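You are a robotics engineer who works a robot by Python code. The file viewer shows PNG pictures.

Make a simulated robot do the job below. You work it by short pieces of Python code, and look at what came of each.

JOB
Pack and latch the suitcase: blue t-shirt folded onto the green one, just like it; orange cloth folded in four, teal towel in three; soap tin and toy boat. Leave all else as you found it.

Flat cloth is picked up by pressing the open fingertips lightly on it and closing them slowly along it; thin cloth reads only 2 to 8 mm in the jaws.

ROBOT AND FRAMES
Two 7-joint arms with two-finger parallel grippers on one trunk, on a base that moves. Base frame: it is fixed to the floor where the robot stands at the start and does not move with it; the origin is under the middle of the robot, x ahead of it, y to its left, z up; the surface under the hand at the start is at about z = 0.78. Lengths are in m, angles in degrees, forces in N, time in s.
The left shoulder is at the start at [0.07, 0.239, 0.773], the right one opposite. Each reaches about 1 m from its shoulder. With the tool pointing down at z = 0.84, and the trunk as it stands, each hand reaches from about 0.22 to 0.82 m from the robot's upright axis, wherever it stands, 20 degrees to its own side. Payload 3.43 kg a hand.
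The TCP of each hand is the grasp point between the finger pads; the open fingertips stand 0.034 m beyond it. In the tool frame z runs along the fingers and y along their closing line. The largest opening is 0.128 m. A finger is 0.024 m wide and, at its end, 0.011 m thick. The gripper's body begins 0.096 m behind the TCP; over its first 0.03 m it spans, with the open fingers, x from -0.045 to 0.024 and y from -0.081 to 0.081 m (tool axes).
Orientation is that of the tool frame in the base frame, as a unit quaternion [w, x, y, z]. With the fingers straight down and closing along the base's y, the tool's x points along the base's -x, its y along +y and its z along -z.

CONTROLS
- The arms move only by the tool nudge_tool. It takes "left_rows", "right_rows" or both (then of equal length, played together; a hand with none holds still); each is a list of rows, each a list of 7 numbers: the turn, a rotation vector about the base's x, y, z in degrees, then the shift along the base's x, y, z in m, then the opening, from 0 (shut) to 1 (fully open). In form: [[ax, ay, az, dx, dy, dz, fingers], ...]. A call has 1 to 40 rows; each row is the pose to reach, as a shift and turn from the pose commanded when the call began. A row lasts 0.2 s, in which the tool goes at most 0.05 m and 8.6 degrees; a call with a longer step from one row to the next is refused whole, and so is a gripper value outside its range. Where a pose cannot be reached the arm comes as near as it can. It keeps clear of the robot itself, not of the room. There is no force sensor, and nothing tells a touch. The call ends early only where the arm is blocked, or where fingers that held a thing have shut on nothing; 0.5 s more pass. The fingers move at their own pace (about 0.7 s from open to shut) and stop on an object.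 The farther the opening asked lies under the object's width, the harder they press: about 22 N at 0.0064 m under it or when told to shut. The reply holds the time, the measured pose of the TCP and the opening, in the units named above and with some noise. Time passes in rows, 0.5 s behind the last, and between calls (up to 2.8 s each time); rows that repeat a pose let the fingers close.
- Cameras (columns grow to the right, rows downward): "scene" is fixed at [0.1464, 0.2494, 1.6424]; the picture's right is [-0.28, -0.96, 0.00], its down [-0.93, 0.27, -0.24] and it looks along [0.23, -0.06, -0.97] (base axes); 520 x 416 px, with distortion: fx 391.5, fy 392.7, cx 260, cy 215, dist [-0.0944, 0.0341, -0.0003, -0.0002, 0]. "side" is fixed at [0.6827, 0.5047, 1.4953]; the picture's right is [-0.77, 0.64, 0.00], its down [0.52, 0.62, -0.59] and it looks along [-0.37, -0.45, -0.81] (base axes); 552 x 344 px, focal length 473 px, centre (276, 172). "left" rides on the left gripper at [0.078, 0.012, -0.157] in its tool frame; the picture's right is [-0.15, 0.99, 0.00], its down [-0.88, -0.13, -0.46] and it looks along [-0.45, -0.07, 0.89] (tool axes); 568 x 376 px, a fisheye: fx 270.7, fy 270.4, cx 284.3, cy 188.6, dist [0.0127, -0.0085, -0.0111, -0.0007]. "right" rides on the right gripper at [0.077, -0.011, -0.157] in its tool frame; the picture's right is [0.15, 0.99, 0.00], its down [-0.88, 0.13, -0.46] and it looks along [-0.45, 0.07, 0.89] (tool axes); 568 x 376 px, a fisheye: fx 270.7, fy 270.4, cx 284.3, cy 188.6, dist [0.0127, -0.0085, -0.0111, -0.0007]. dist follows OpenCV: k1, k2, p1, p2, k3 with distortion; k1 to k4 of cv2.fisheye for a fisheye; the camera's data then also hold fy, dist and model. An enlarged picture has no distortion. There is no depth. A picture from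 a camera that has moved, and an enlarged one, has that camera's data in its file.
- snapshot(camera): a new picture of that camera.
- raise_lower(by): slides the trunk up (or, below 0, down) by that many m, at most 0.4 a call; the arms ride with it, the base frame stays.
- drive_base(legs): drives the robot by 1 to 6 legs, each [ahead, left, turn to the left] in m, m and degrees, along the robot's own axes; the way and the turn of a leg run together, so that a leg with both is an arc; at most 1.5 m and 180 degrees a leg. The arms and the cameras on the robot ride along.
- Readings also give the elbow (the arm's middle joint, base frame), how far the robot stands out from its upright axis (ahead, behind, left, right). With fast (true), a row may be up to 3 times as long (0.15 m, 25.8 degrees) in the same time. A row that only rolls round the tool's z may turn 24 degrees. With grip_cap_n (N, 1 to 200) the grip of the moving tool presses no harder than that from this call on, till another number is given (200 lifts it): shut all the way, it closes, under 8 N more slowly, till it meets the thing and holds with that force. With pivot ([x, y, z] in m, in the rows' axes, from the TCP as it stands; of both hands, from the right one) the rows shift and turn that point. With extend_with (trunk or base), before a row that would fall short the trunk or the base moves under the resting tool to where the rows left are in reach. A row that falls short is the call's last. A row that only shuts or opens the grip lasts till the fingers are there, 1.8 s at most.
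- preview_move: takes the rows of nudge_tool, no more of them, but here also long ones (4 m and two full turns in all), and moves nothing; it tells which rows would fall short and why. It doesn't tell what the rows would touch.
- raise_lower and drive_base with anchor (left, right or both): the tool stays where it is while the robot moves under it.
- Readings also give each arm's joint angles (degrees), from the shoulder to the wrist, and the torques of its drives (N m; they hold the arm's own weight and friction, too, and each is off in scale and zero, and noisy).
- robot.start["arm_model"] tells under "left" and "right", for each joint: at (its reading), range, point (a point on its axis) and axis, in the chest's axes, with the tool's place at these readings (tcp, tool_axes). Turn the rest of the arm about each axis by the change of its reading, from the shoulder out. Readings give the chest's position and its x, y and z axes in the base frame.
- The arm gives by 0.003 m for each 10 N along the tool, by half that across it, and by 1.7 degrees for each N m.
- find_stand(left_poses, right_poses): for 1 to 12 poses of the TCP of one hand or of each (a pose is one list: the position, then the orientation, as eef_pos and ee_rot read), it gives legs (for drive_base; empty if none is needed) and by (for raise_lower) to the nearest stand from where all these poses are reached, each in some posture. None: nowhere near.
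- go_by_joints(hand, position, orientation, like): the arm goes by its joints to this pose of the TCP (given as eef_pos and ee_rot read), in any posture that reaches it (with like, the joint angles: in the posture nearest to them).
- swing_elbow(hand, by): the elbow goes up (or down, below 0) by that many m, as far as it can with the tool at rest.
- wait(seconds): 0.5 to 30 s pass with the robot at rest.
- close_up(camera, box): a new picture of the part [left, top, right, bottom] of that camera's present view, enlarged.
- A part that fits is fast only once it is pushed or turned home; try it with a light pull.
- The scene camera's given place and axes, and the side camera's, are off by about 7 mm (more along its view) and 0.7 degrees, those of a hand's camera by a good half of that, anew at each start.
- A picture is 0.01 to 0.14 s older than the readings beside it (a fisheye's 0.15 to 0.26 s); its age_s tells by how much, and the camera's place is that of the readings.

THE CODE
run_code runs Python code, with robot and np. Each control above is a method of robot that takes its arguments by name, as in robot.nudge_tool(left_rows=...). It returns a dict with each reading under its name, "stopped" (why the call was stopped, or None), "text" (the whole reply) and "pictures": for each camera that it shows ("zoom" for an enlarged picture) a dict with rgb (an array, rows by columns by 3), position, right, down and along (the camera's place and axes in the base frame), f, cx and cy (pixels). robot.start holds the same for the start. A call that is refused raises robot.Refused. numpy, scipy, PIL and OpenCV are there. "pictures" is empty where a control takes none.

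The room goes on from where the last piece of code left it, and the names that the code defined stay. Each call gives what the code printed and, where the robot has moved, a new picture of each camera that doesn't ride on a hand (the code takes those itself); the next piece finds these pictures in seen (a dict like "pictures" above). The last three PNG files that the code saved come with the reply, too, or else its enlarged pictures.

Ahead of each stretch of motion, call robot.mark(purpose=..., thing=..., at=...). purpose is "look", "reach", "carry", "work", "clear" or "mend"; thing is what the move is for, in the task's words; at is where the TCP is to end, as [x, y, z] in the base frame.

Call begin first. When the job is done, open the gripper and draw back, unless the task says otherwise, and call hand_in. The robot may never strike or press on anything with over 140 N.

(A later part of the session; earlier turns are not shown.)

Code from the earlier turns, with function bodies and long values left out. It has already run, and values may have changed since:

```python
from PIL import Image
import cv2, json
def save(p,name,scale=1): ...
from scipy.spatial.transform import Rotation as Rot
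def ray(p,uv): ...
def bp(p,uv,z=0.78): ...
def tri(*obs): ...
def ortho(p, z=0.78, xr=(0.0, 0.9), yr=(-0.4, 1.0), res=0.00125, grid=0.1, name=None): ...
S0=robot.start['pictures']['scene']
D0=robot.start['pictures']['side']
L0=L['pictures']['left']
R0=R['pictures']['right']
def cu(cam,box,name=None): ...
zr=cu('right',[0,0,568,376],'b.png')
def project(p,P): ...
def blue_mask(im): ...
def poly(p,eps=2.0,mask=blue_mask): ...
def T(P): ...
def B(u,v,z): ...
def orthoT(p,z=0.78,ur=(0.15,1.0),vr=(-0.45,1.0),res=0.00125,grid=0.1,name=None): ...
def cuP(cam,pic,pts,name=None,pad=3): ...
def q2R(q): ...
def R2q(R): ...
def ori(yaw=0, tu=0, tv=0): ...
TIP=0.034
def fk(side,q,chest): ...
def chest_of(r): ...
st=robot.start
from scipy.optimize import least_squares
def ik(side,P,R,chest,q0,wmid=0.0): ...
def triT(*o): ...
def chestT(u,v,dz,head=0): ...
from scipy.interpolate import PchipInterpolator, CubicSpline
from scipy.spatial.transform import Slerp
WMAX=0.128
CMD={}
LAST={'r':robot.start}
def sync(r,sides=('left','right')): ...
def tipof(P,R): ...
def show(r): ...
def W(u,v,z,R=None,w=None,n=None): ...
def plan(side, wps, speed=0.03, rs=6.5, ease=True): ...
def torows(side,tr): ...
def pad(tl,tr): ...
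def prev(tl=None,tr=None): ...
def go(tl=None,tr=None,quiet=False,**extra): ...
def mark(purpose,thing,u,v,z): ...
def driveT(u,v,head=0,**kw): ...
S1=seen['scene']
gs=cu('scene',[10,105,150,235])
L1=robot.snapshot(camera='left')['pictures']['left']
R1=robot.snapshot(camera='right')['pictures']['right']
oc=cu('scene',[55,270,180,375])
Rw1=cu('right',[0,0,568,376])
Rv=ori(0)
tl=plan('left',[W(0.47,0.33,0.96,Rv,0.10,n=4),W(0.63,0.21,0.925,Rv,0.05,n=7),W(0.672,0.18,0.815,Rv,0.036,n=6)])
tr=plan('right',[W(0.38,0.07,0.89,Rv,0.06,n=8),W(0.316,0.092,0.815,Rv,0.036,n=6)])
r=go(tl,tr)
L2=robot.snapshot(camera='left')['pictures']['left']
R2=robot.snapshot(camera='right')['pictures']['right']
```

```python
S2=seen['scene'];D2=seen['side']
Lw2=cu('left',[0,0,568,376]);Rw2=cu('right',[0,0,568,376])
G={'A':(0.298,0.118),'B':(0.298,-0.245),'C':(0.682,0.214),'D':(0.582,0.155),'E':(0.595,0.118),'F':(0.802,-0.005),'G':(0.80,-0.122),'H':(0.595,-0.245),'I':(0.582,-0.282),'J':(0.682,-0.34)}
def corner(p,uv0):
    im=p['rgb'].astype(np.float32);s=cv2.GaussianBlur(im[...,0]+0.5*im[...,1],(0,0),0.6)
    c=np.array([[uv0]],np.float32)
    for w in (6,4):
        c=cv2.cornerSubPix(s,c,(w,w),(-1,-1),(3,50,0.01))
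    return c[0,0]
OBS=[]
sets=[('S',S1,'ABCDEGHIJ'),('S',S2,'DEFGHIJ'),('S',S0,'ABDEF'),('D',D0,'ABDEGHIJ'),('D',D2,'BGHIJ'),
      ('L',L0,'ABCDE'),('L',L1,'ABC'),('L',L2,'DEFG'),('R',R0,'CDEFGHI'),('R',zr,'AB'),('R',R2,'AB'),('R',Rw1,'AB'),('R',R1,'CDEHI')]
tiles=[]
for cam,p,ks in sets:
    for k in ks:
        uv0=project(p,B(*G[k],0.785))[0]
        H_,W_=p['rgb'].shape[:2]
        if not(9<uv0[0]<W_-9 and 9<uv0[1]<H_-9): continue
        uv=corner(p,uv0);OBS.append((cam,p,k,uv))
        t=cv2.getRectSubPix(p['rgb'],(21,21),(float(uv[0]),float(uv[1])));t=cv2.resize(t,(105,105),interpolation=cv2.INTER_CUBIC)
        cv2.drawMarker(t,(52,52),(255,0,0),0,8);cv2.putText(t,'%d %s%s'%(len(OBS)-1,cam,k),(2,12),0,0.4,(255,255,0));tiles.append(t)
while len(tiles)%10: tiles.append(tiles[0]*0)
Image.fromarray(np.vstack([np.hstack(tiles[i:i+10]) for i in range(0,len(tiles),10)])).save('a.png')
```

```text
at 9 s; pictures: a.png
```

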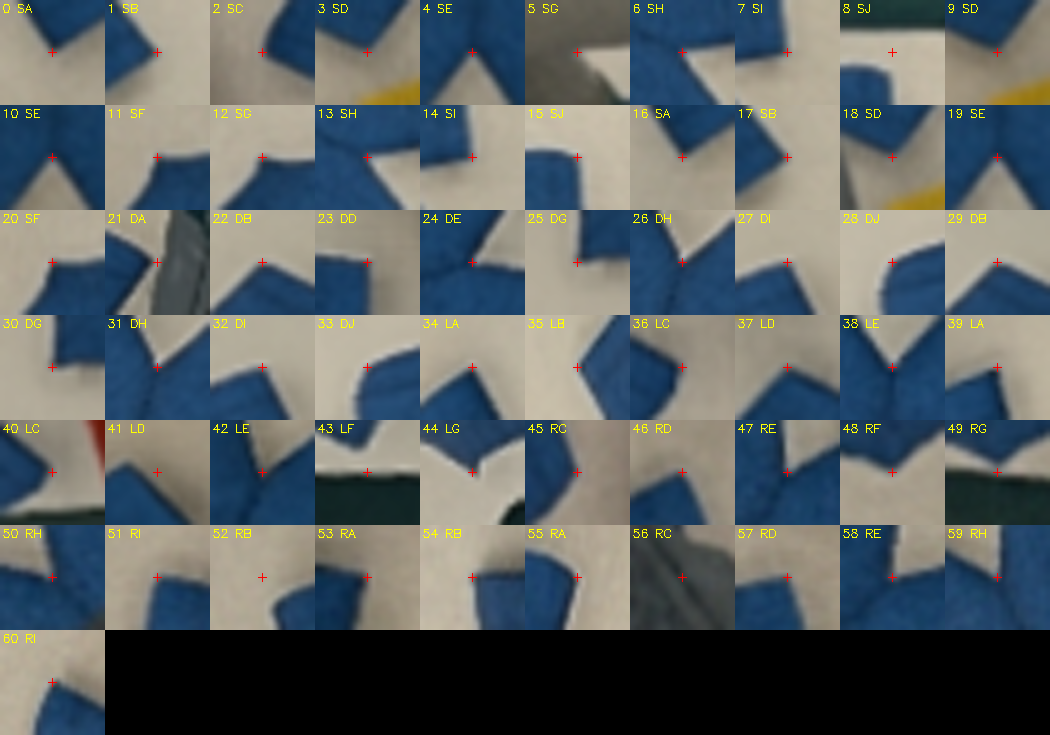

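```python
fix={41:(-6,-2),43:(-1,-5),49:(0,-2),52:(2.5,6),21:(-1,0)}
O=[(c,p,k,uv+np.array(fix.get(i,(0,0)))) for i,(c,p,k,uv) in enumerate(OBS) if i not in (5,8,56,28,33,55)]
def adj(p,x):
    M=np.array([p['right'],p['down'],p['along']],float)
    q=dict(p);q['position']=np.array(p['position'])+x[:3]@M
    M2=Rot.from_rotvec(x[3:6]).as_matrix().T@M
    q['right'],q['down'],q['along']=M2;q['cal']=True
    return q
ks='ABCDEFGHIJ';cams='SDLR'
r9=LAST['r']
FO=[('L',L0,st,'left',1,(733,288)),('L',L0,st,'left',-1,(391,336)),('L',L2,r9,'left',-1,(511,319)),('L',L2,r9,'left',1,(608,303)),
    ('R',R0,st,'right',-1,(405,278)),('R',R0,st,'right',1,(745,327)),('R',R2,r9,'right',-1,(526,293)),('R',R2,r9,'right',1,(629,309))]
def res(x,pr=False):
    C={c:x[6*i:6*i+6] for i,c in enumerate(cams)};z=x[24];Pn={k:B(x[26+2*i],x[27+2*i],z) for i,k in enumerate(ks)}
    e=[(project(adj(p,C[c]),Pn[k])[0]-uv)/0.6 for c,p,k,uv in O]
    for c,p,rr,s,sg,uv in FO:
        P=np.array(rr[s+'_eef_pos'])+q2R(rr[s+'_ee_rot']).apply([x[25],sg*rr[s+'_gripper_width']/2,0.033])
        e.append((project(adj(p,C[c]),P)[0]-(np.array(uv)/2-0.25))/1.2)
    if pr: print(np.round(np.array(e)*0.6,1).tolist())
    pri=[C[c]/np.array([s,s,s*1.3,a,a,a]) for c,s,a in zip(cams,(.005,.005,.003,.003),(.009,.009,.005,.005))]
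    return np.r_[np.ravel(e),np.ravel(pri),(x[25]-0.009)/0.004]
x0=np.r_[np.zeros(24),0.785,0.009,np.ravel([G[k] for k in ks])]
s=least_squares(res,x0,loss='soft_l1');x=s.x;res(x,True)
CAL={n:x[6*i:6*i+6] for i,n in enumerate(['scene','side','left','right'])}
for n in CAL: print(n,(CAL[n][:3]*1000).round(1),np.degrees(CAL[n][3:]).round(2))
print('z',x[24],x[25]);G2={k:x[26+2*i:28+2*i].round(4) for i,k in enumerate(ks)};print(G2)
```

```text
[[-0.1, 0.1], [-0.1, 0.2], [0.2, 0.8], [0.4, -0.1], [-0.1, -0.0], [-0.1, -0.3], [0.2, 0.1], [0.1, -0.2], [-0.1, 0.0], [-0.1, -0.0], [-0.2, -0.1], [-0.2, -0.3], [0.2, 0.1], [0.0, 0.0], [-0.2, -0.0], [-0.1, 0.2], [0.6, -0.2], [-0.1, -0.0], [-0.1, 0.0], [0.3, -0.2], [-0.2, 0.1], [-0.0, 0.9], [0.0, -0.2], [0.1, -0.3], [0.1, -0.3], [-0.2, 0.5], [-0.1, 0.1], [0.1, -0.3], [0.1, -0.3], [-0.2, 0.5], [0.3, 0.0], [0.2, 0.1], [0.2, -0.1], [0.2, -0.1], [0.1, 0.0], [-0.1, 0.2], [-0.0, -0.4], [0.8, -0.2], [-0.4, 0.3], [-0.6, 0.2], [-0.1, 0.2], [-0.4, 0.9], [-1.1, -0.2], [0.3, -0.3], [0.4, -0.1], [0.2, 0.6], [0.2, -0.3], [-0.1, -0.3], [-0.1, -0.0], [-0.2, -0.1], [-0.1, -0.1], [-0.2, -0.1], [0.2, 0.0], [-0.2, 0.3], [0.2, -0.2], [-0.3, 0.1], [0.3, -0.2], [-0.2, -0.7], [-0.4, 0.0], [0.3, 0.3], [-0.1, 0.1], [0.9, 0.5], [-0.4, -0.1]]
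scene [ 1.2 -0.3  8.2] [0.59 0.35 0.38]
side [-1.1 -1.8  7.4] [ 0.02 -0.   -0.05]
left [-0.  -4.3  4.8] [-0.05  0.4  -0.2 ]
right [ 0.1 -0.7  3.4] [ 0.07 -0.39 -0.16]
z 0.7810737851272628 0.013975083064283614
{'A': array([0.3009, 0.1148]), 'B': array([ 0.302 , -0.2482]), 'C': array([0.6773, 0.2153]), 'D': array([0.5785, 0.1527]), 'E': array([0.5934, 0.1172]), 'F': array([ 0.8006, -0.0089]), 'G': array([ 0.8002, -0.1229]), 'H': array([ 0.5946, -0.2497]), 'I': array([ 0.5796, -0.2877]), 'J': array([ 0.677 , -0.3467])}
at 9 s; pictures: none, as the robot has not moved
```

```python
def cal(cam,p): return p if p.get('cal') else adj(p,CAL[cam])
def snap(cam,name=None,scale=2):
    p=cal(cam,robot.snapshot(camera=cam)['pictures'][cam])
    if name: save(p,name,scale)
    return p
def cu(cam,box,name=None,scale=1):
    p=cal(cam,robot.close_up(camera=cam,box=[int(b) for b in box])['pictures']['zoom'])
    if name: save(p,name,scale)
    return p
def tipsview(name='tips.png',sides=('left','right'),box=(214,90,354,230)):
    ps=[cu(s,box) for s in sides]
    Image.fromarray(np.hstack([p['rgb'] for p in ps])).save(name);return ps
mark('reach','blue t-shirt: left sleeve and hem corner',0.669,0.181,0.779)
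tl=plan('left',[W(0.669,0.182,0.785,n=3),W(0.669,0.182,0.780,n=2)])
tr=plan('right',[W(0.318,0.089,0.785,n=3),W(0.318,0.089,0.780,n=2)])
r=go(tl,tr)
tipsview();
```

```text
left tip [0.6681 0.1804 0.7823] err mm [-0.9 -1.6  2.3] deg 0.1 w 0.0351 q [123.7, 31.9, -122.1, 87.5, 118.9, -80.0, 44.9] tq [22.64, -5.6, 8.51, -4.24, 0.26, 0.14, 0.05]
right tip [0.3168 0.0878 0.7823] err mm [-1.2 -1.1  2.3] deg 0.2 w 0.036 q [142.7, -7.8, -105.1, 116.4, 136.4, -54.3, 101.1] tq [13.53, 7.77, 4.39, -5.26, 0.06, -0.19, -0.25]
base [ 0.0139 -0.0476] 0.2 chest z 0.9023 t 10.6
at 11 s; pictures: scene, side, tips.png
```

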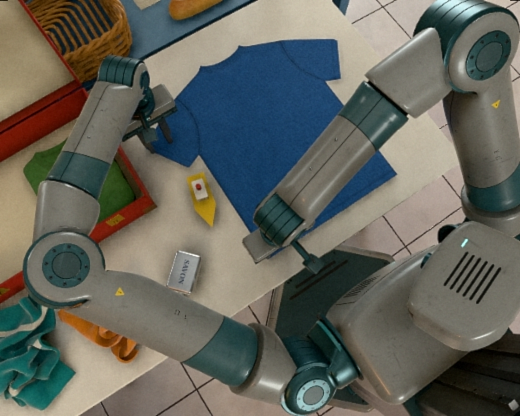

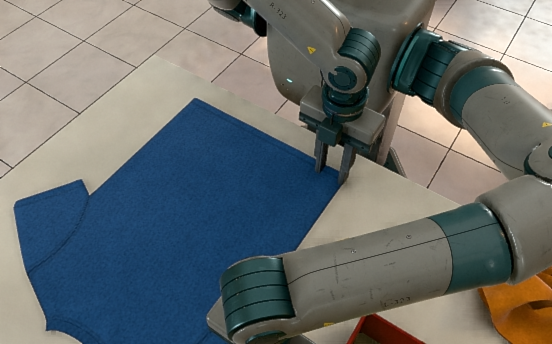

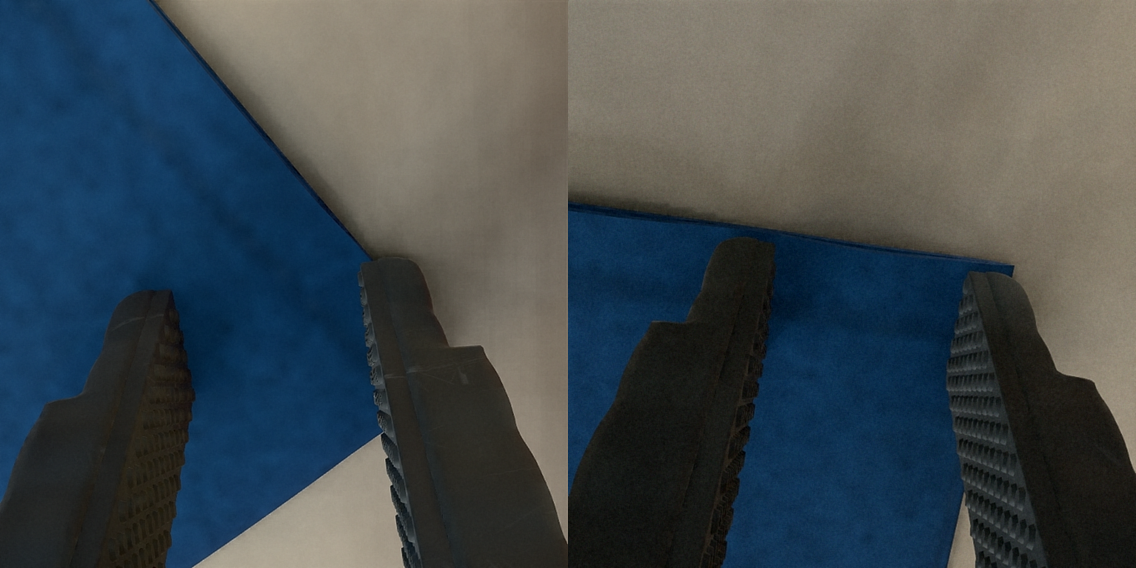

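```python
def cur(side):
    P,R,f=CMD[side];return T(tipof(P,R))
def pinch(side,z,shift=(0,0),n=7):
    u,v,_=cur(side)
    return plan(side,[W(u,v,z,n=1),W(u+shift[0],v+shift[1],z,w=0.0,n=n),W(u+shift[0],v+shift[1],z,w=0.0,n=2)],ease=False)
mark('reach','blue t-shirt: pinch left sleeve and hem corner',0.669,0.167,0.7785)
r=go(pinch('left',0.7785,(0,-0.015)),pinch('right',0.7785,(0,-0.015)))
tipsview();
```

```text
left tip [0.6682 0.1666 0.7821] err mm [-0.8 -0.4  3.6] deg 0.2 w 0.0048 q [123.7, 30.3, -122.5, 87.4, 119.5, -79.2, 45.9] tq [21.83, -4.92, 8.24, -3.13, 0.4, 0.41, 0.14]
right tip [0.3168 0.0741 0.7821] err mm [-1.1  0.1  3.6] deg 0.2 w 0.0054 q [142.7, -6.1, -105.6, 118.7, 135.7, -53.4, 101.5] tq [12.07, 6.9, 2.85, -2.65, 0.01, -0.58, -0.17]
base [ 0.0139 -0.0476] 0.2 chest z 0.9036 t 12.8
at 13 s; pictures: scene, side, tips.png
```

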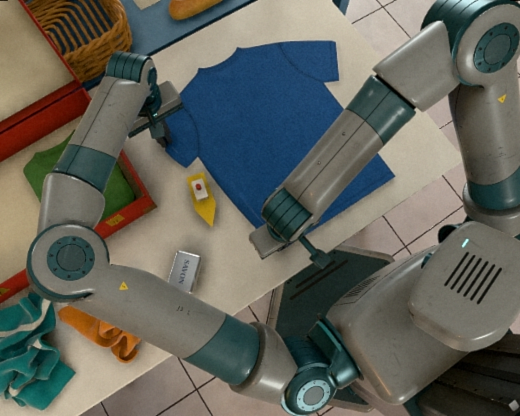

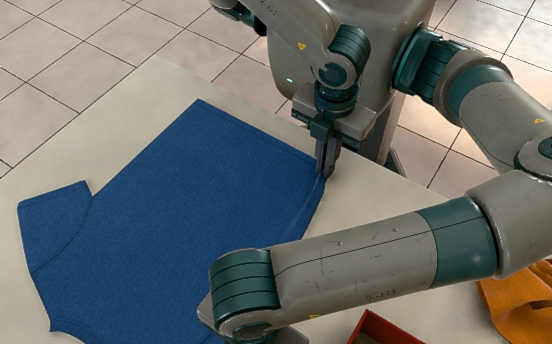

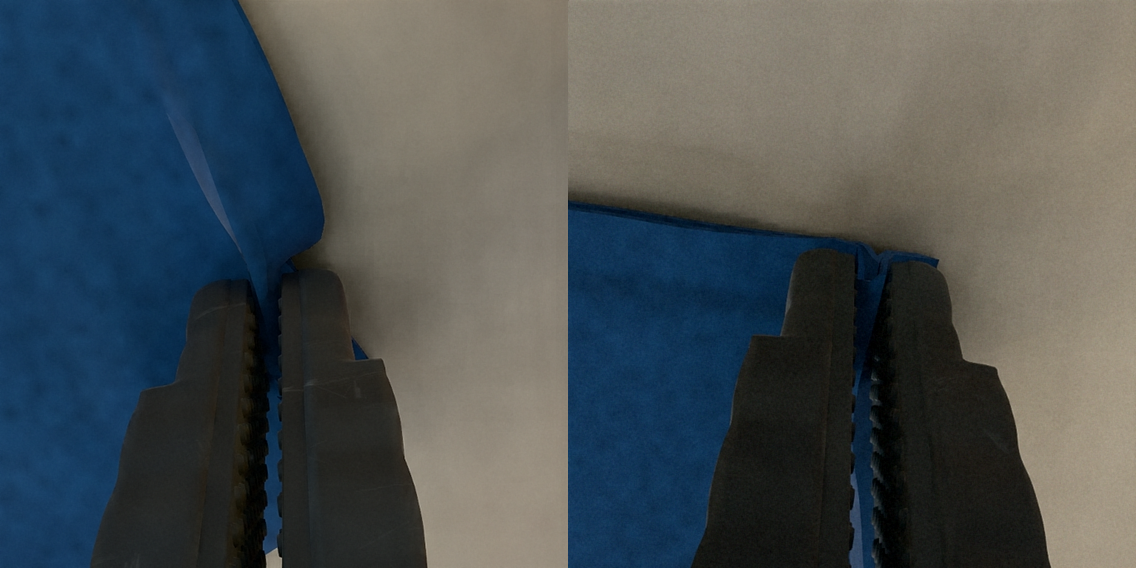

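```python
def top(name='top.png',ur=(0.22,0.9),vr=(-0.42,0.3),z=0.782,cam='scene',res=0.0008,grid=0.05):
    base=cal(cam,robot.start['pictures'][cam])
    uv=project(base,[B(u,v,z) for u in ur for v in vr]);H_,W_=base['rgb'].shape[:2]
    a=np.maximum(uv.min(0),0);b=np.minimum(uv.max(0),[W_,H_])
    p=cu(cam,[a[0],a[1],b[0],b[1]]);orthoT(p,z,ur,vr,res,grid,name);return p
p=top();
for k in 'BFGHI':
    uv=corner(p,project(p,B(G2[k][0],G2[k][1]+0.006,0.781))[0]);print(k,T(bp(p,uv,0.781)),G2[k])
```

```text
B [ 0.3003 -0.2425  0.781 ] [ 0.302  -0.2482]
F [ 0.7979 -0.0031  0.781 ] [ 0.8006 -0.0089]
G [ 0.7973 -0.1173  0.781 ] [ 0.8002 -0.1229]
H [ 0.5919 -0.2437  0.781 ] [ 0.5946 -0.2497]
I [ 0.5768 -0.2806  0.781 ] [ 0.5796 -0.2877]
at 13 s; pictures: top.png
```

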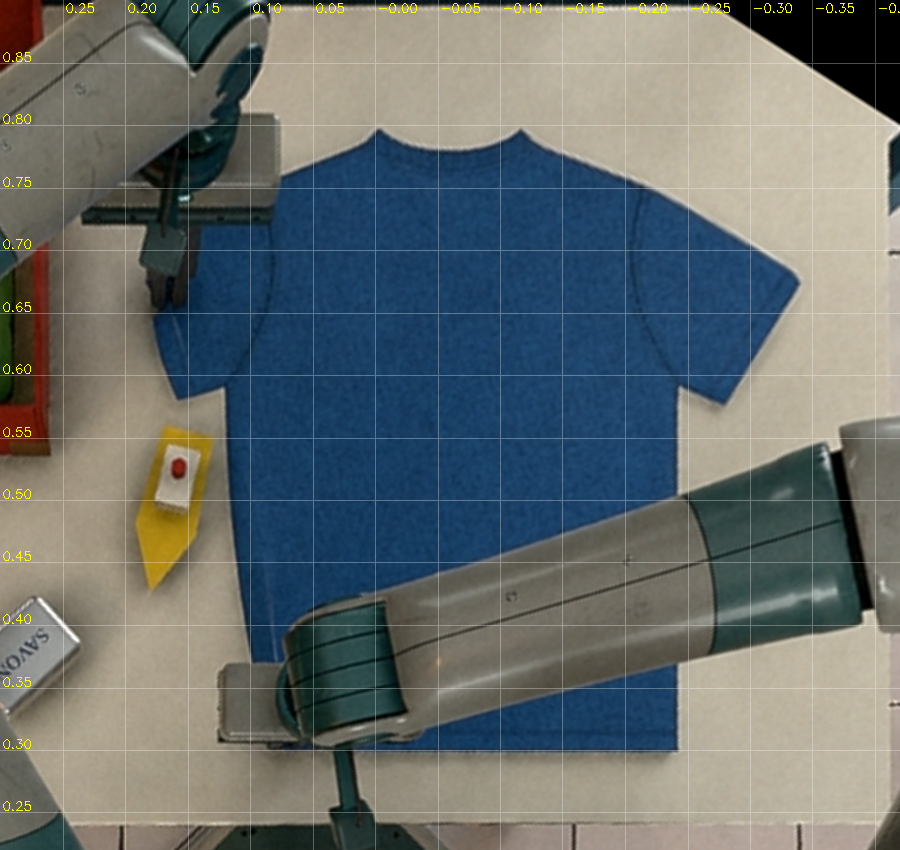

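```python
def arc(side,u1,v1,z1,H,R1,n=18,z0=None,pw=0.9):
    P,Ra,f=CMD[side];a=T(tipof(P,Ra));out=[];sl=Slerp([0,1],Rot.concatenate([Ra,R1]))
    za=a[2] if z0 is None else z0
    for i in range(1,n+1):
        t=i/n;s=0.35*t+0.65*(1-np.cos(np.pi*t))/2
        p=B(a[0]+(u1-a[0])*s,a[1]+(v1-a[1])*s,za+(z1-za)*s+H*max(np.sin(np.pi*s),0)**pw);R=sl(s)
        out.append((p-TIP*R.apply([0,0,1]),R,f))
    return out
tl=arc('left',0.667,-0.082,0.800,0.105,ori(0,30),z0=0.783)
tr=arc('right',0.319,0.006,0.802,0.027,ori(0,35,12),z0=0.783)
prev(tl,tr)
mark('work','blue t-shirt: fold left side in',0.667,-0.082,0.80)
r=go(tl,tr)
tipsview(box=(174,60,394,260));p=top()
```

```text
every row is in reach
left tip [ 0.6665 -0.0837  0.8011] err mm [-0.5 -1.6  1.2] deg 0.2 w 0.0045 q [118.5, -17.0, -125.0, 50.7, 121.5, -103.0, 53.5] tq [26.08, 6.04, 4.62, -6.31, -0.21, -0.36, 0.03]
right tip [0.3182 0.0044 0.8026] err mm [-0.7 -1.5  0.7] deg 0.2 w 0.0051 q [128.3, 27.9, -107.7, 138.7, 126.3, -31.7, 88.8] tq [18.21, -1.89, 6.4, -3.49, 0.24, 0.7, -0.3]
base [ 0.0139 -0.0476] 0.2 chest z 0.9023 t 18.3
at 18 s; pictures: scene, side, tips.png, top.png
```

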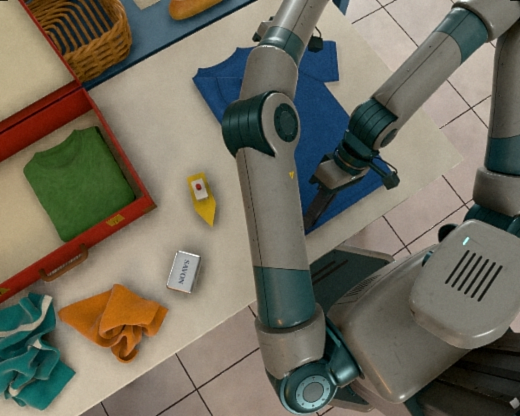

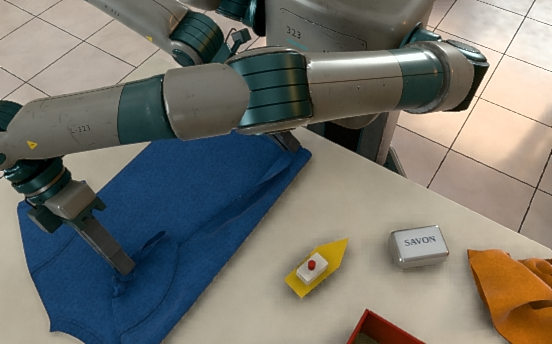

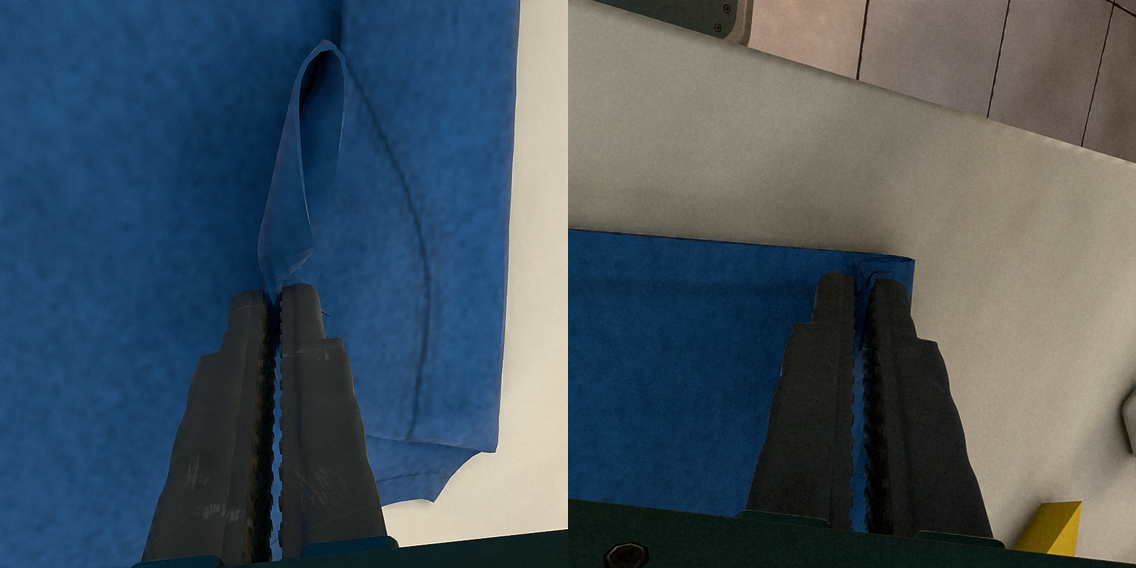

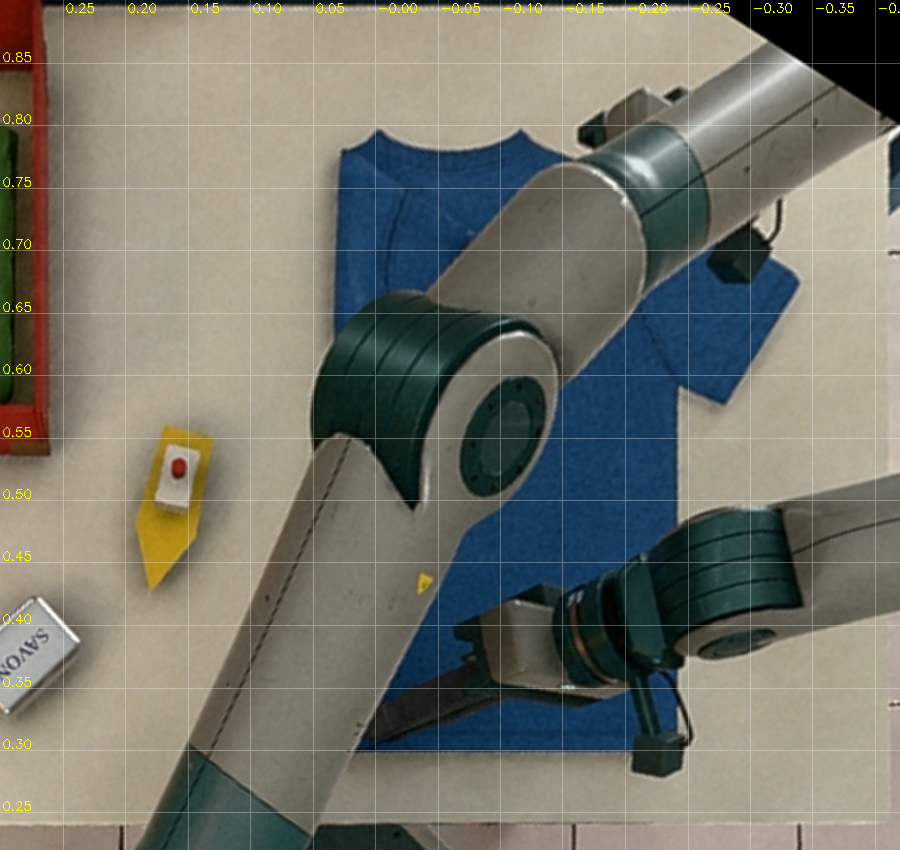

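```python
d=cu('side',[100,110,330,320],'a.png',2)
d2=cu('side',[240,115,330,200],'b.png',2)
orthoT(d,0.783,(0.25,0.85),(-0.15,0.1),0.0006,0.05,'c.png');
```

```text
at 18 s; pictures: a.png, b.png, c.png
```

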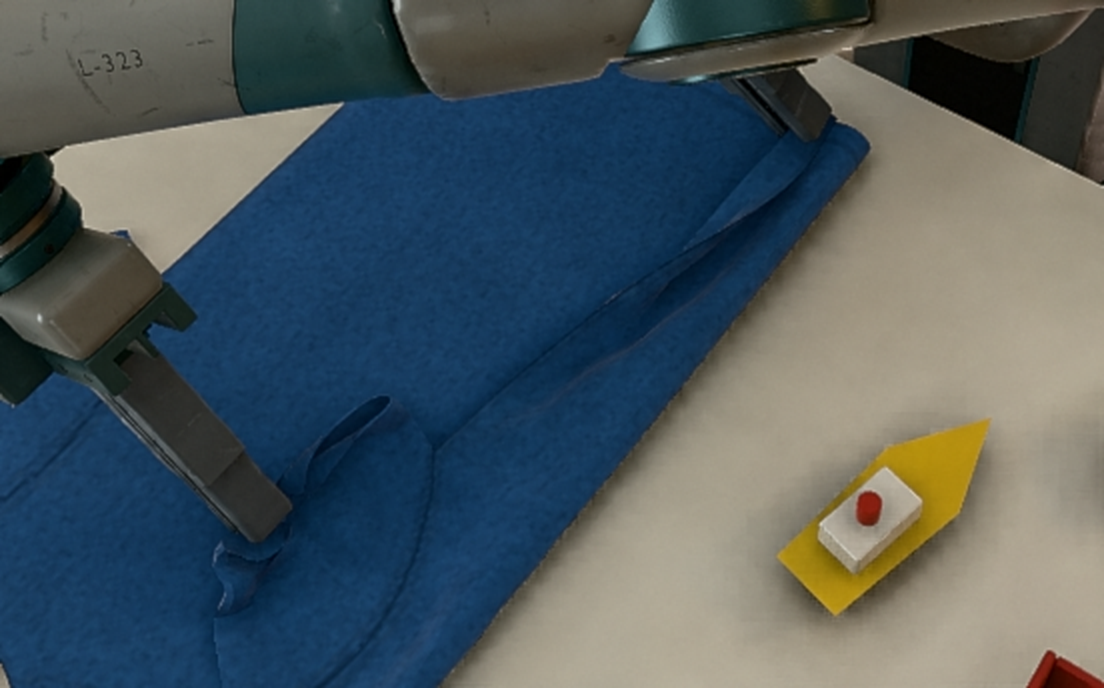

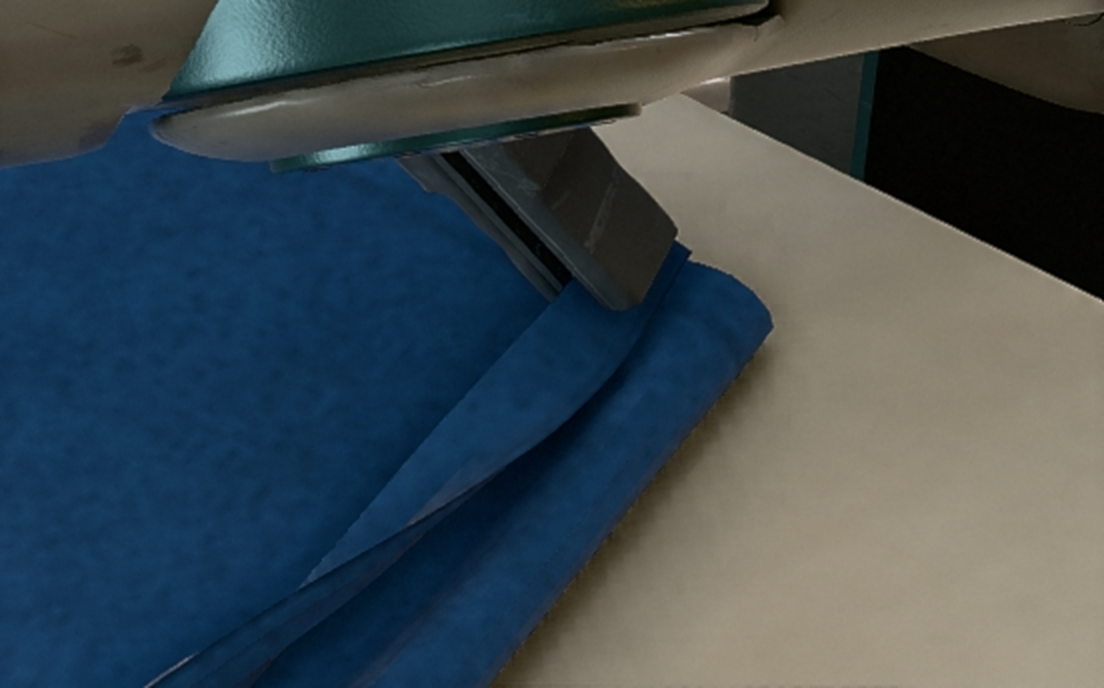

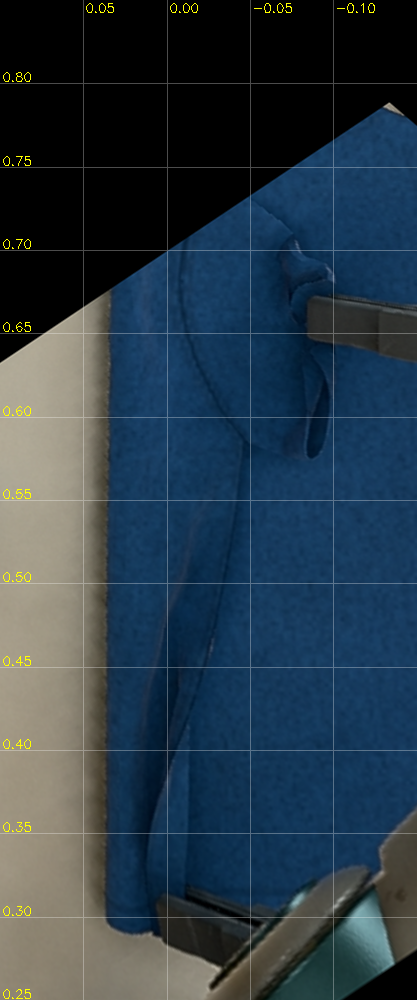

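```python
tl=plan('left',[W(0.667,-0.089,0.802,w=0.024,n=2),W(0.667,-0.125,0.815,w=0.03,n=3),W(0.64,-0.13,0.86,ori(0,15),0.036,n=3),W(0.56,0.0,0.89,ori(0),n=6)])
tr=plan('right',[W(0.319,-0.002,0.803,w=0.024,n=2),W(0.319,-0.045,0.812,w=0.03,n=3),W(0.335,-0.12,0.86,ori(0,18,8),0.036,n=3),W(0.45,-0.30,0.88,ori(0),n=6)])
prev(tl,tr)
mark('clear','blue t-shirt',0.56,0.0,0.89)
r=go(tl,tr)
d=cu('side',[20,90,360,344],'a.png',2)
snap('left','b.png');snap('right','c.png');
```

```text
every row is in reach
left tip [ 0.5592 -0.0013  0.8911] err mm [-0.8 -1.4  1.1] deg 0.2 w 0.0354 q [123.8, 20.5, -97.2, 94.4, 121.7, -92.8, 72.4] tq [22.04, -1.33, 9.0, -4.75, 0.16, -0.04, 0.05]
right tip [ 0.4488 -0.3017  0.8808] err mm [-1.1 -1.8  0.8] deg 0.2 w 0.0369 q [141.6, 49.7, -112.4, 121.4, 126.6, -90.3, 65.1] tq [15.05, -9.88, 7.82, -5.13, -0.15, 0.05, -0.08]
base [ 0.0138 -0.0477] 0.2 chest z 0.9033 t 22.6
at 23 s; pictures: scene, side, a.png, b.png, c.png
```

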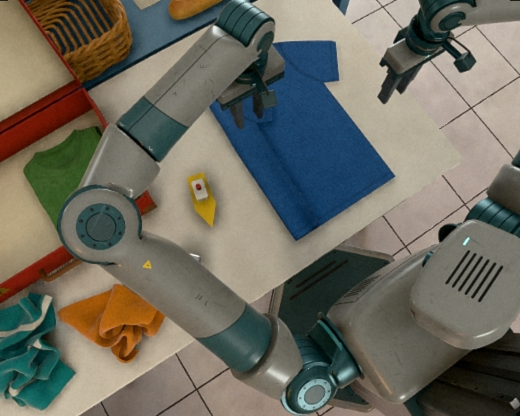

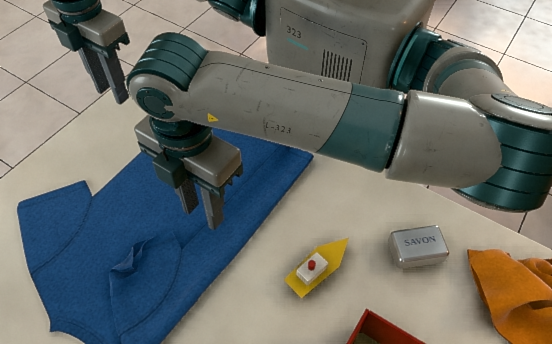

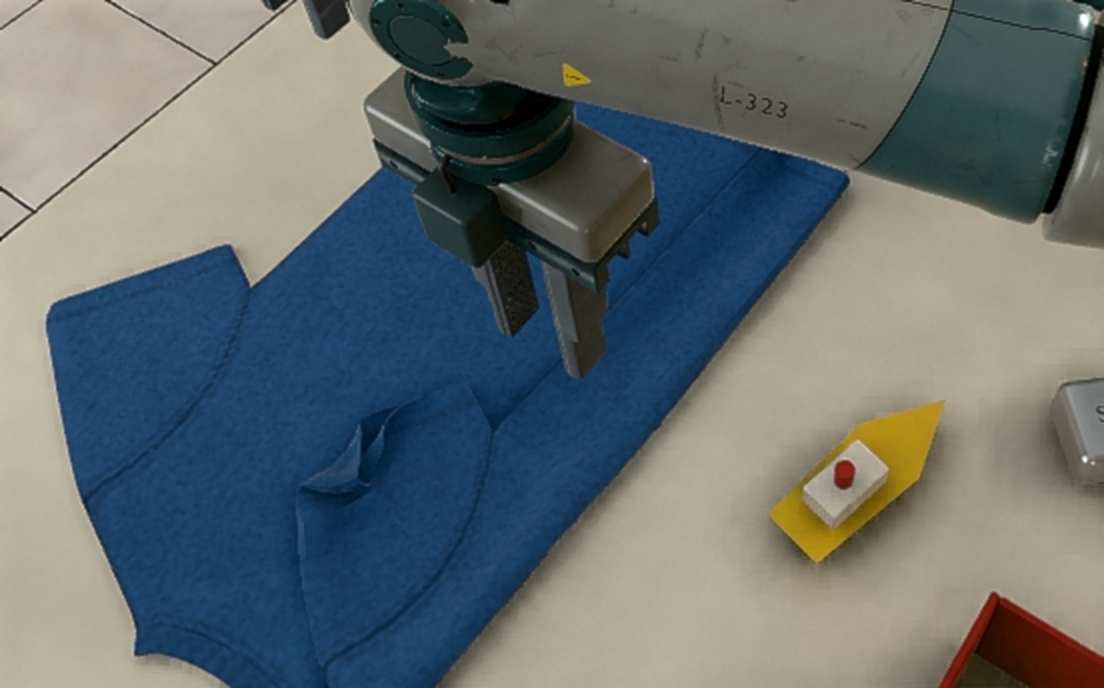

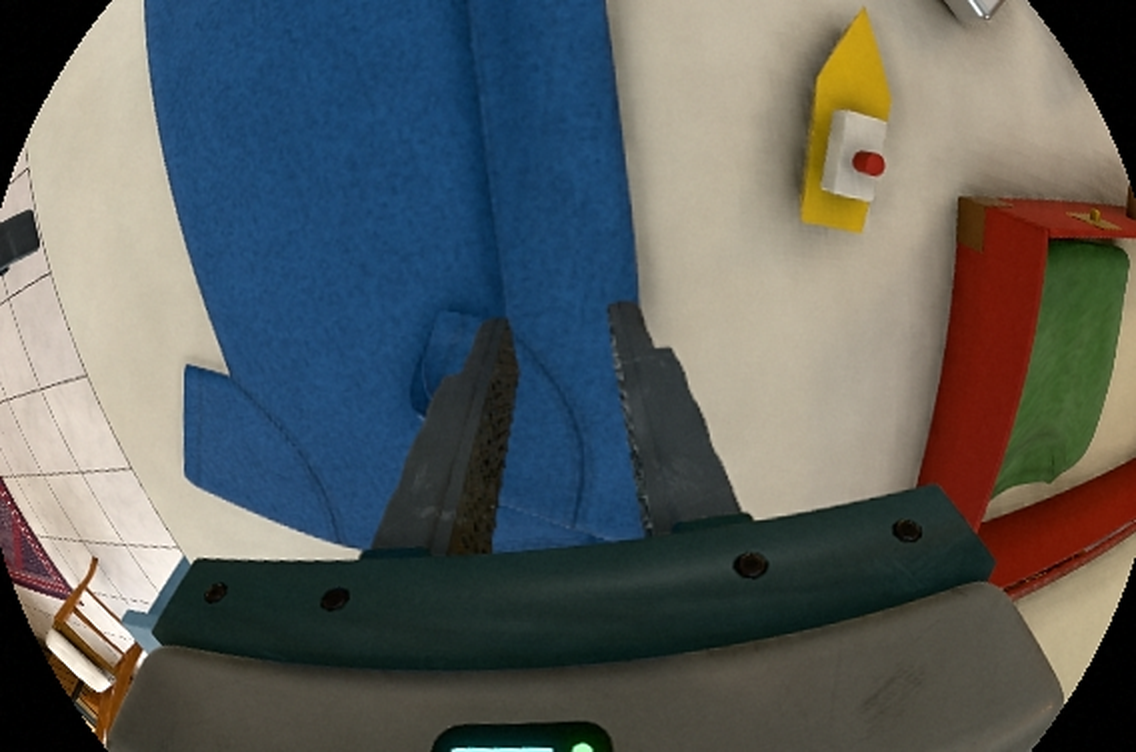

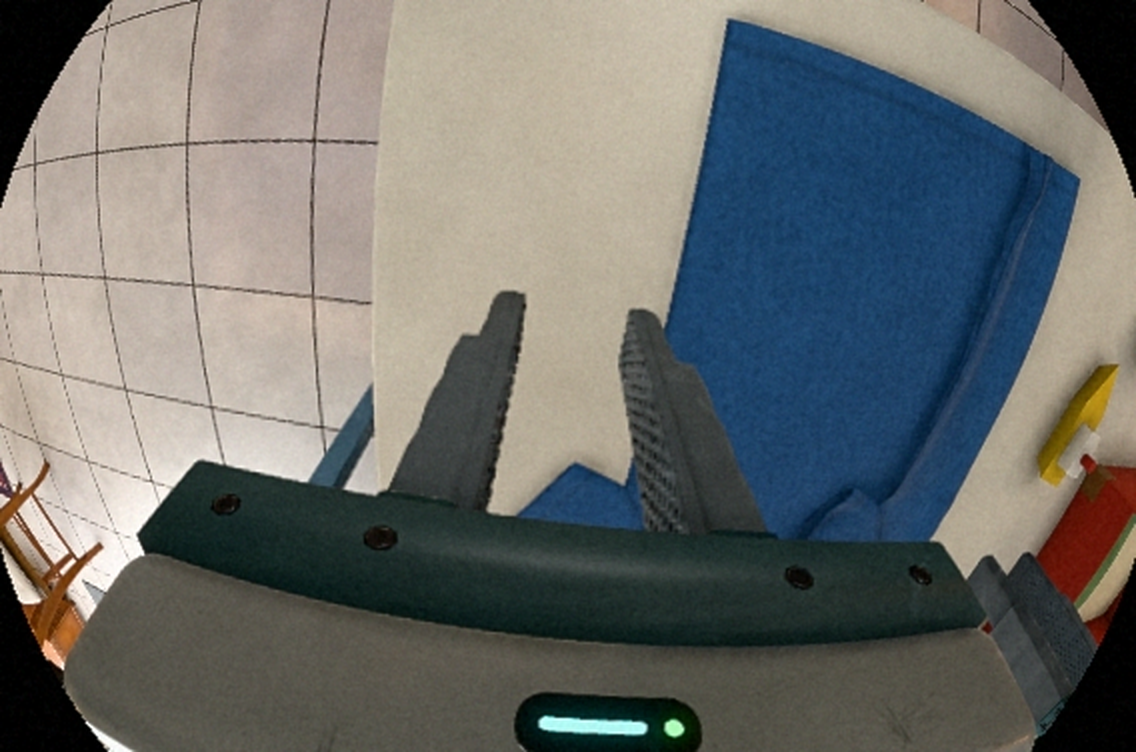

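```python
c1=cu('side',[95,215,175,295],'a.png',2)
p=top('b.png')
R3=snap('right');print(T(bp(R3,corner(R3,(364,10)),0.781)),T(bp(R3,corner(R3,(539,90)),0.783)))
for k,g in {'B':(0.30,-0.2425),'I':(0.577,-0.281),'J':(0.675,-0.338),'H':(0.592,-0.244)}.items():
    uv=corner(p,project(p,B(*g,0.781))[0]);print(k,T(bp(p,uv,0.781)))
```

```text
[ 0.2999 -0.2436  0.781 ] [0.2992 0.0514 0.783 ]
B [ 0.3002 -0.2424  0.781 ]
I [ 0.5766 -0.2805  0.781 ]
J [ 0.6747 -0.3403  0.781 ]
H [ 0.592  -0.2437  0.781 ]
at 23 s; pictures: a.png, b.png
```

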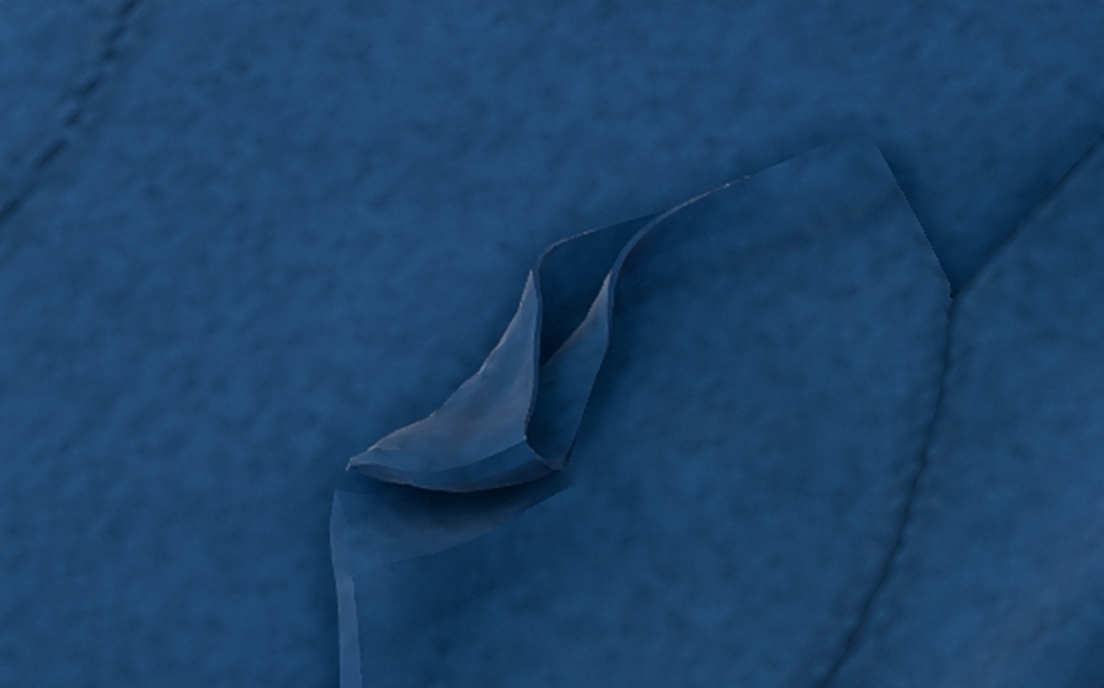

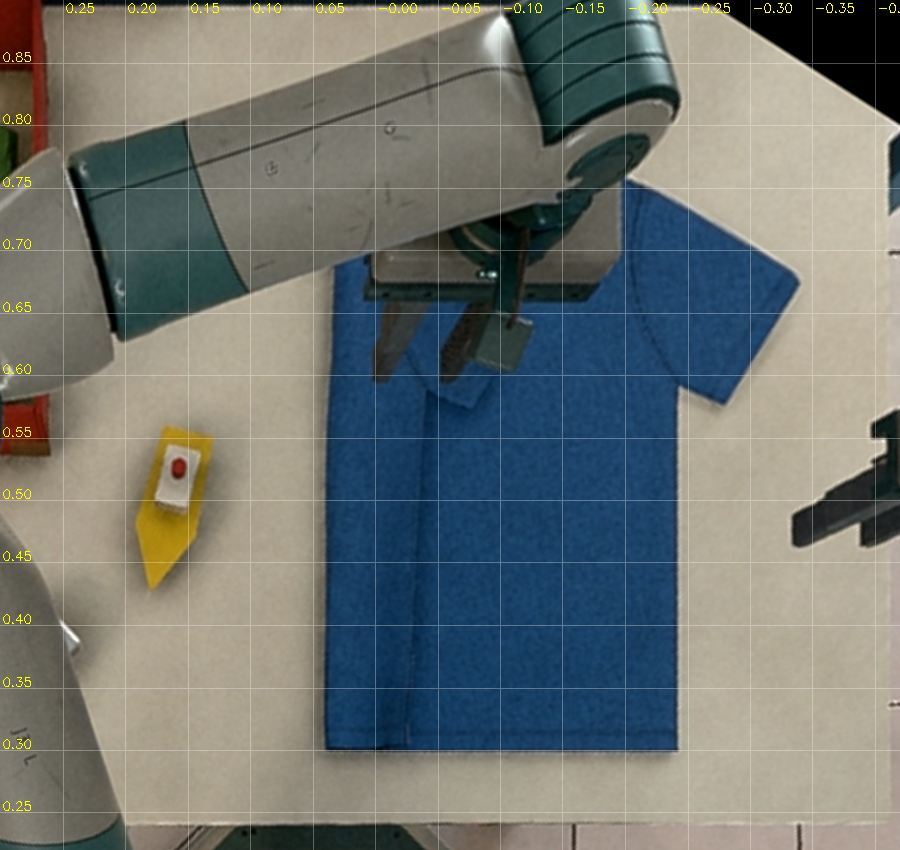

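```python
tl=plan('left',[W(0.40,-0.09,0.88,w=0.032,n=7),W(0.321,-0.215,0.82,n=6),W(0.320,-0.219,0.786,n=3),W(0.320,-0.219,0.779,n=2)])
tr=plan('right',[W(0.58,-0.31,0.87,w=0.032,n=7),W(0.664,-0.306,0.82,n=6),W(0.666,-0.306,0.786,n=3),W(0.666,-0.306,0.779,n=2)])
prev(tl,tr)
mark('reach','blue t-shirt: right sleeve and hem corner',0.666,-0.306,0.779)
r=go(tl,tr)
tipsview();
```

```text
every row is in reach
left tip [ 0.3189 -0.22    0.7818] err mm [-1.2 -1.1  2.8] deg 0.3 w 0.0324 q [129.5, -9.8, -95.0, 110.8, 124.4, -67.5, 111.6] tq [14.92, 5.97, 7.01, -4.78, 0.22, 0.21, 0.06]
right tip [ 0.6649 -0.3065  0.7818] err mm [-1.  -0.6  2.8] deg 0.2 w 0.0312 q [121.0, 36.6, -117.2, 88.3, 114.7, -83.9, 44.4] tq [22.24, -5.08, 6.94, -3.27, -0.06, 0.07, -0.18]
base [ 0.0139 -0.0476] 0.2 chest z 0.9028 t 26.8
at 27 s; pictures: scene, side, tips.png
```

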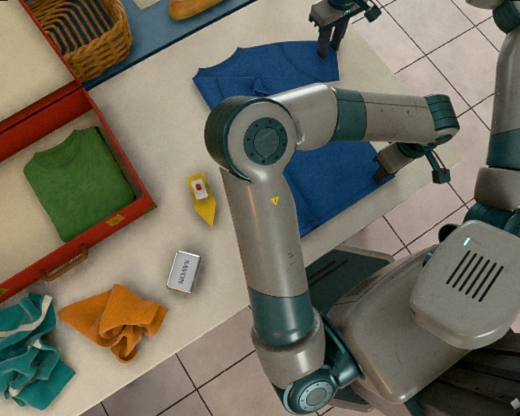

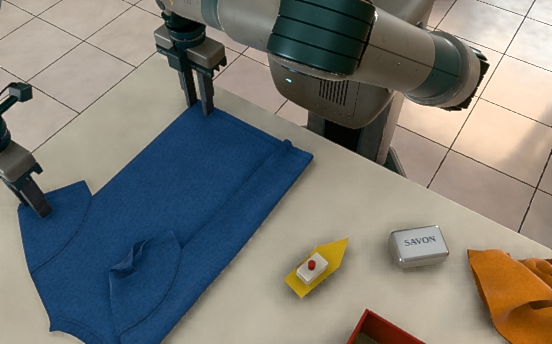

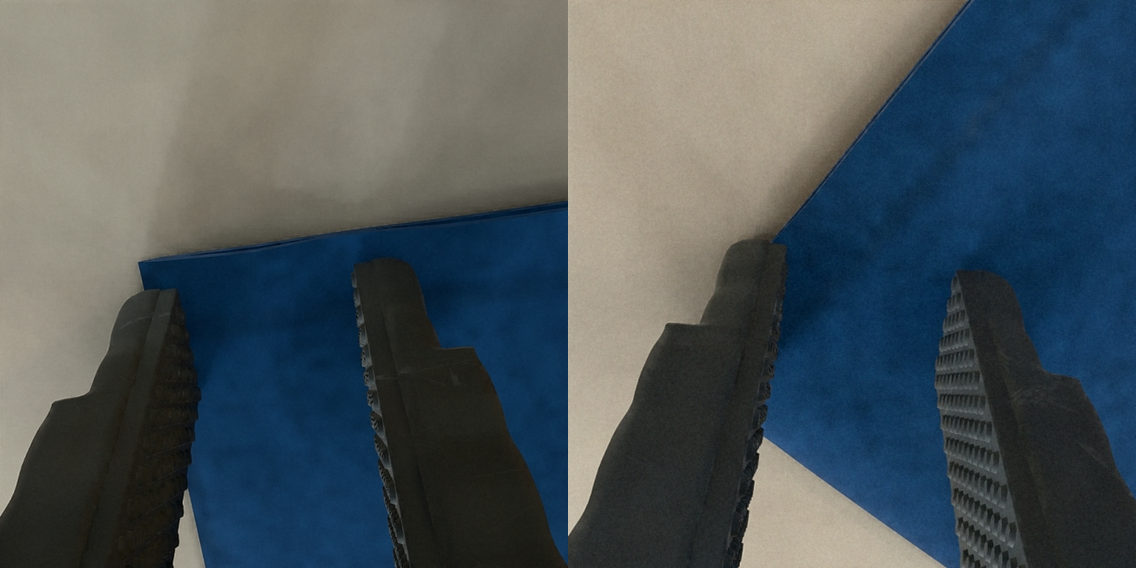

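```python
def pinch(side,z=None,shift=(0,0),n=7,lead=1):
    P,R,f=CMD[side];a=T(tipof(P,R));z=a[2] if z is None else z;out=[]
    for i in range(1,n+lead+3):
        s=min(1,i/(n-1));g=np.clip((i-lead)/n,0,1)
        p=B(a[0]+shift[0]*s,a[1]+shift[1]*s,z);out.append((p-TIP*R.apply([0,0,1]),R,float(f*(1-g))))
    return out
mark('reach','blue t-shirt: pinch right sleeve and hem corner',0.666,-0.293,0.7785)
r=go(pinch('left',0.7785,(0,0.013)),pinch('right',0.7785,(0,0.013)))
tipsview('a.png');p=top('b.png')
```

```text
left tip [ 0.3188 -0.2072  0.7818] err mm [-1.  -1.3  3.3] deg 0.3 w 0.0042 q [129.4, -8.1, -95.0, 112.7, 124.3, -67.3, 111.9] tq [15.17, 6.04, 6.15, -3.79, 0.19, -0.04, 0.06]
right tip [ 0.6652 -0.294   0.7818] err mm [-0.9 -0.9  3.3] deg 0.3 w 0.0033 q [120.8, 35.5, -116.7, 88.6, 114.6, -83.5, 46.1] tq [22.34, -4.3, 6.44, -2.64, 0.0, -0.05, -0.17]
base [ 0.0139 -0.0476] 0.2 chest z 0.9027 t 29.7
at 30 s; pictures: scene, side, a.png, b.png
```

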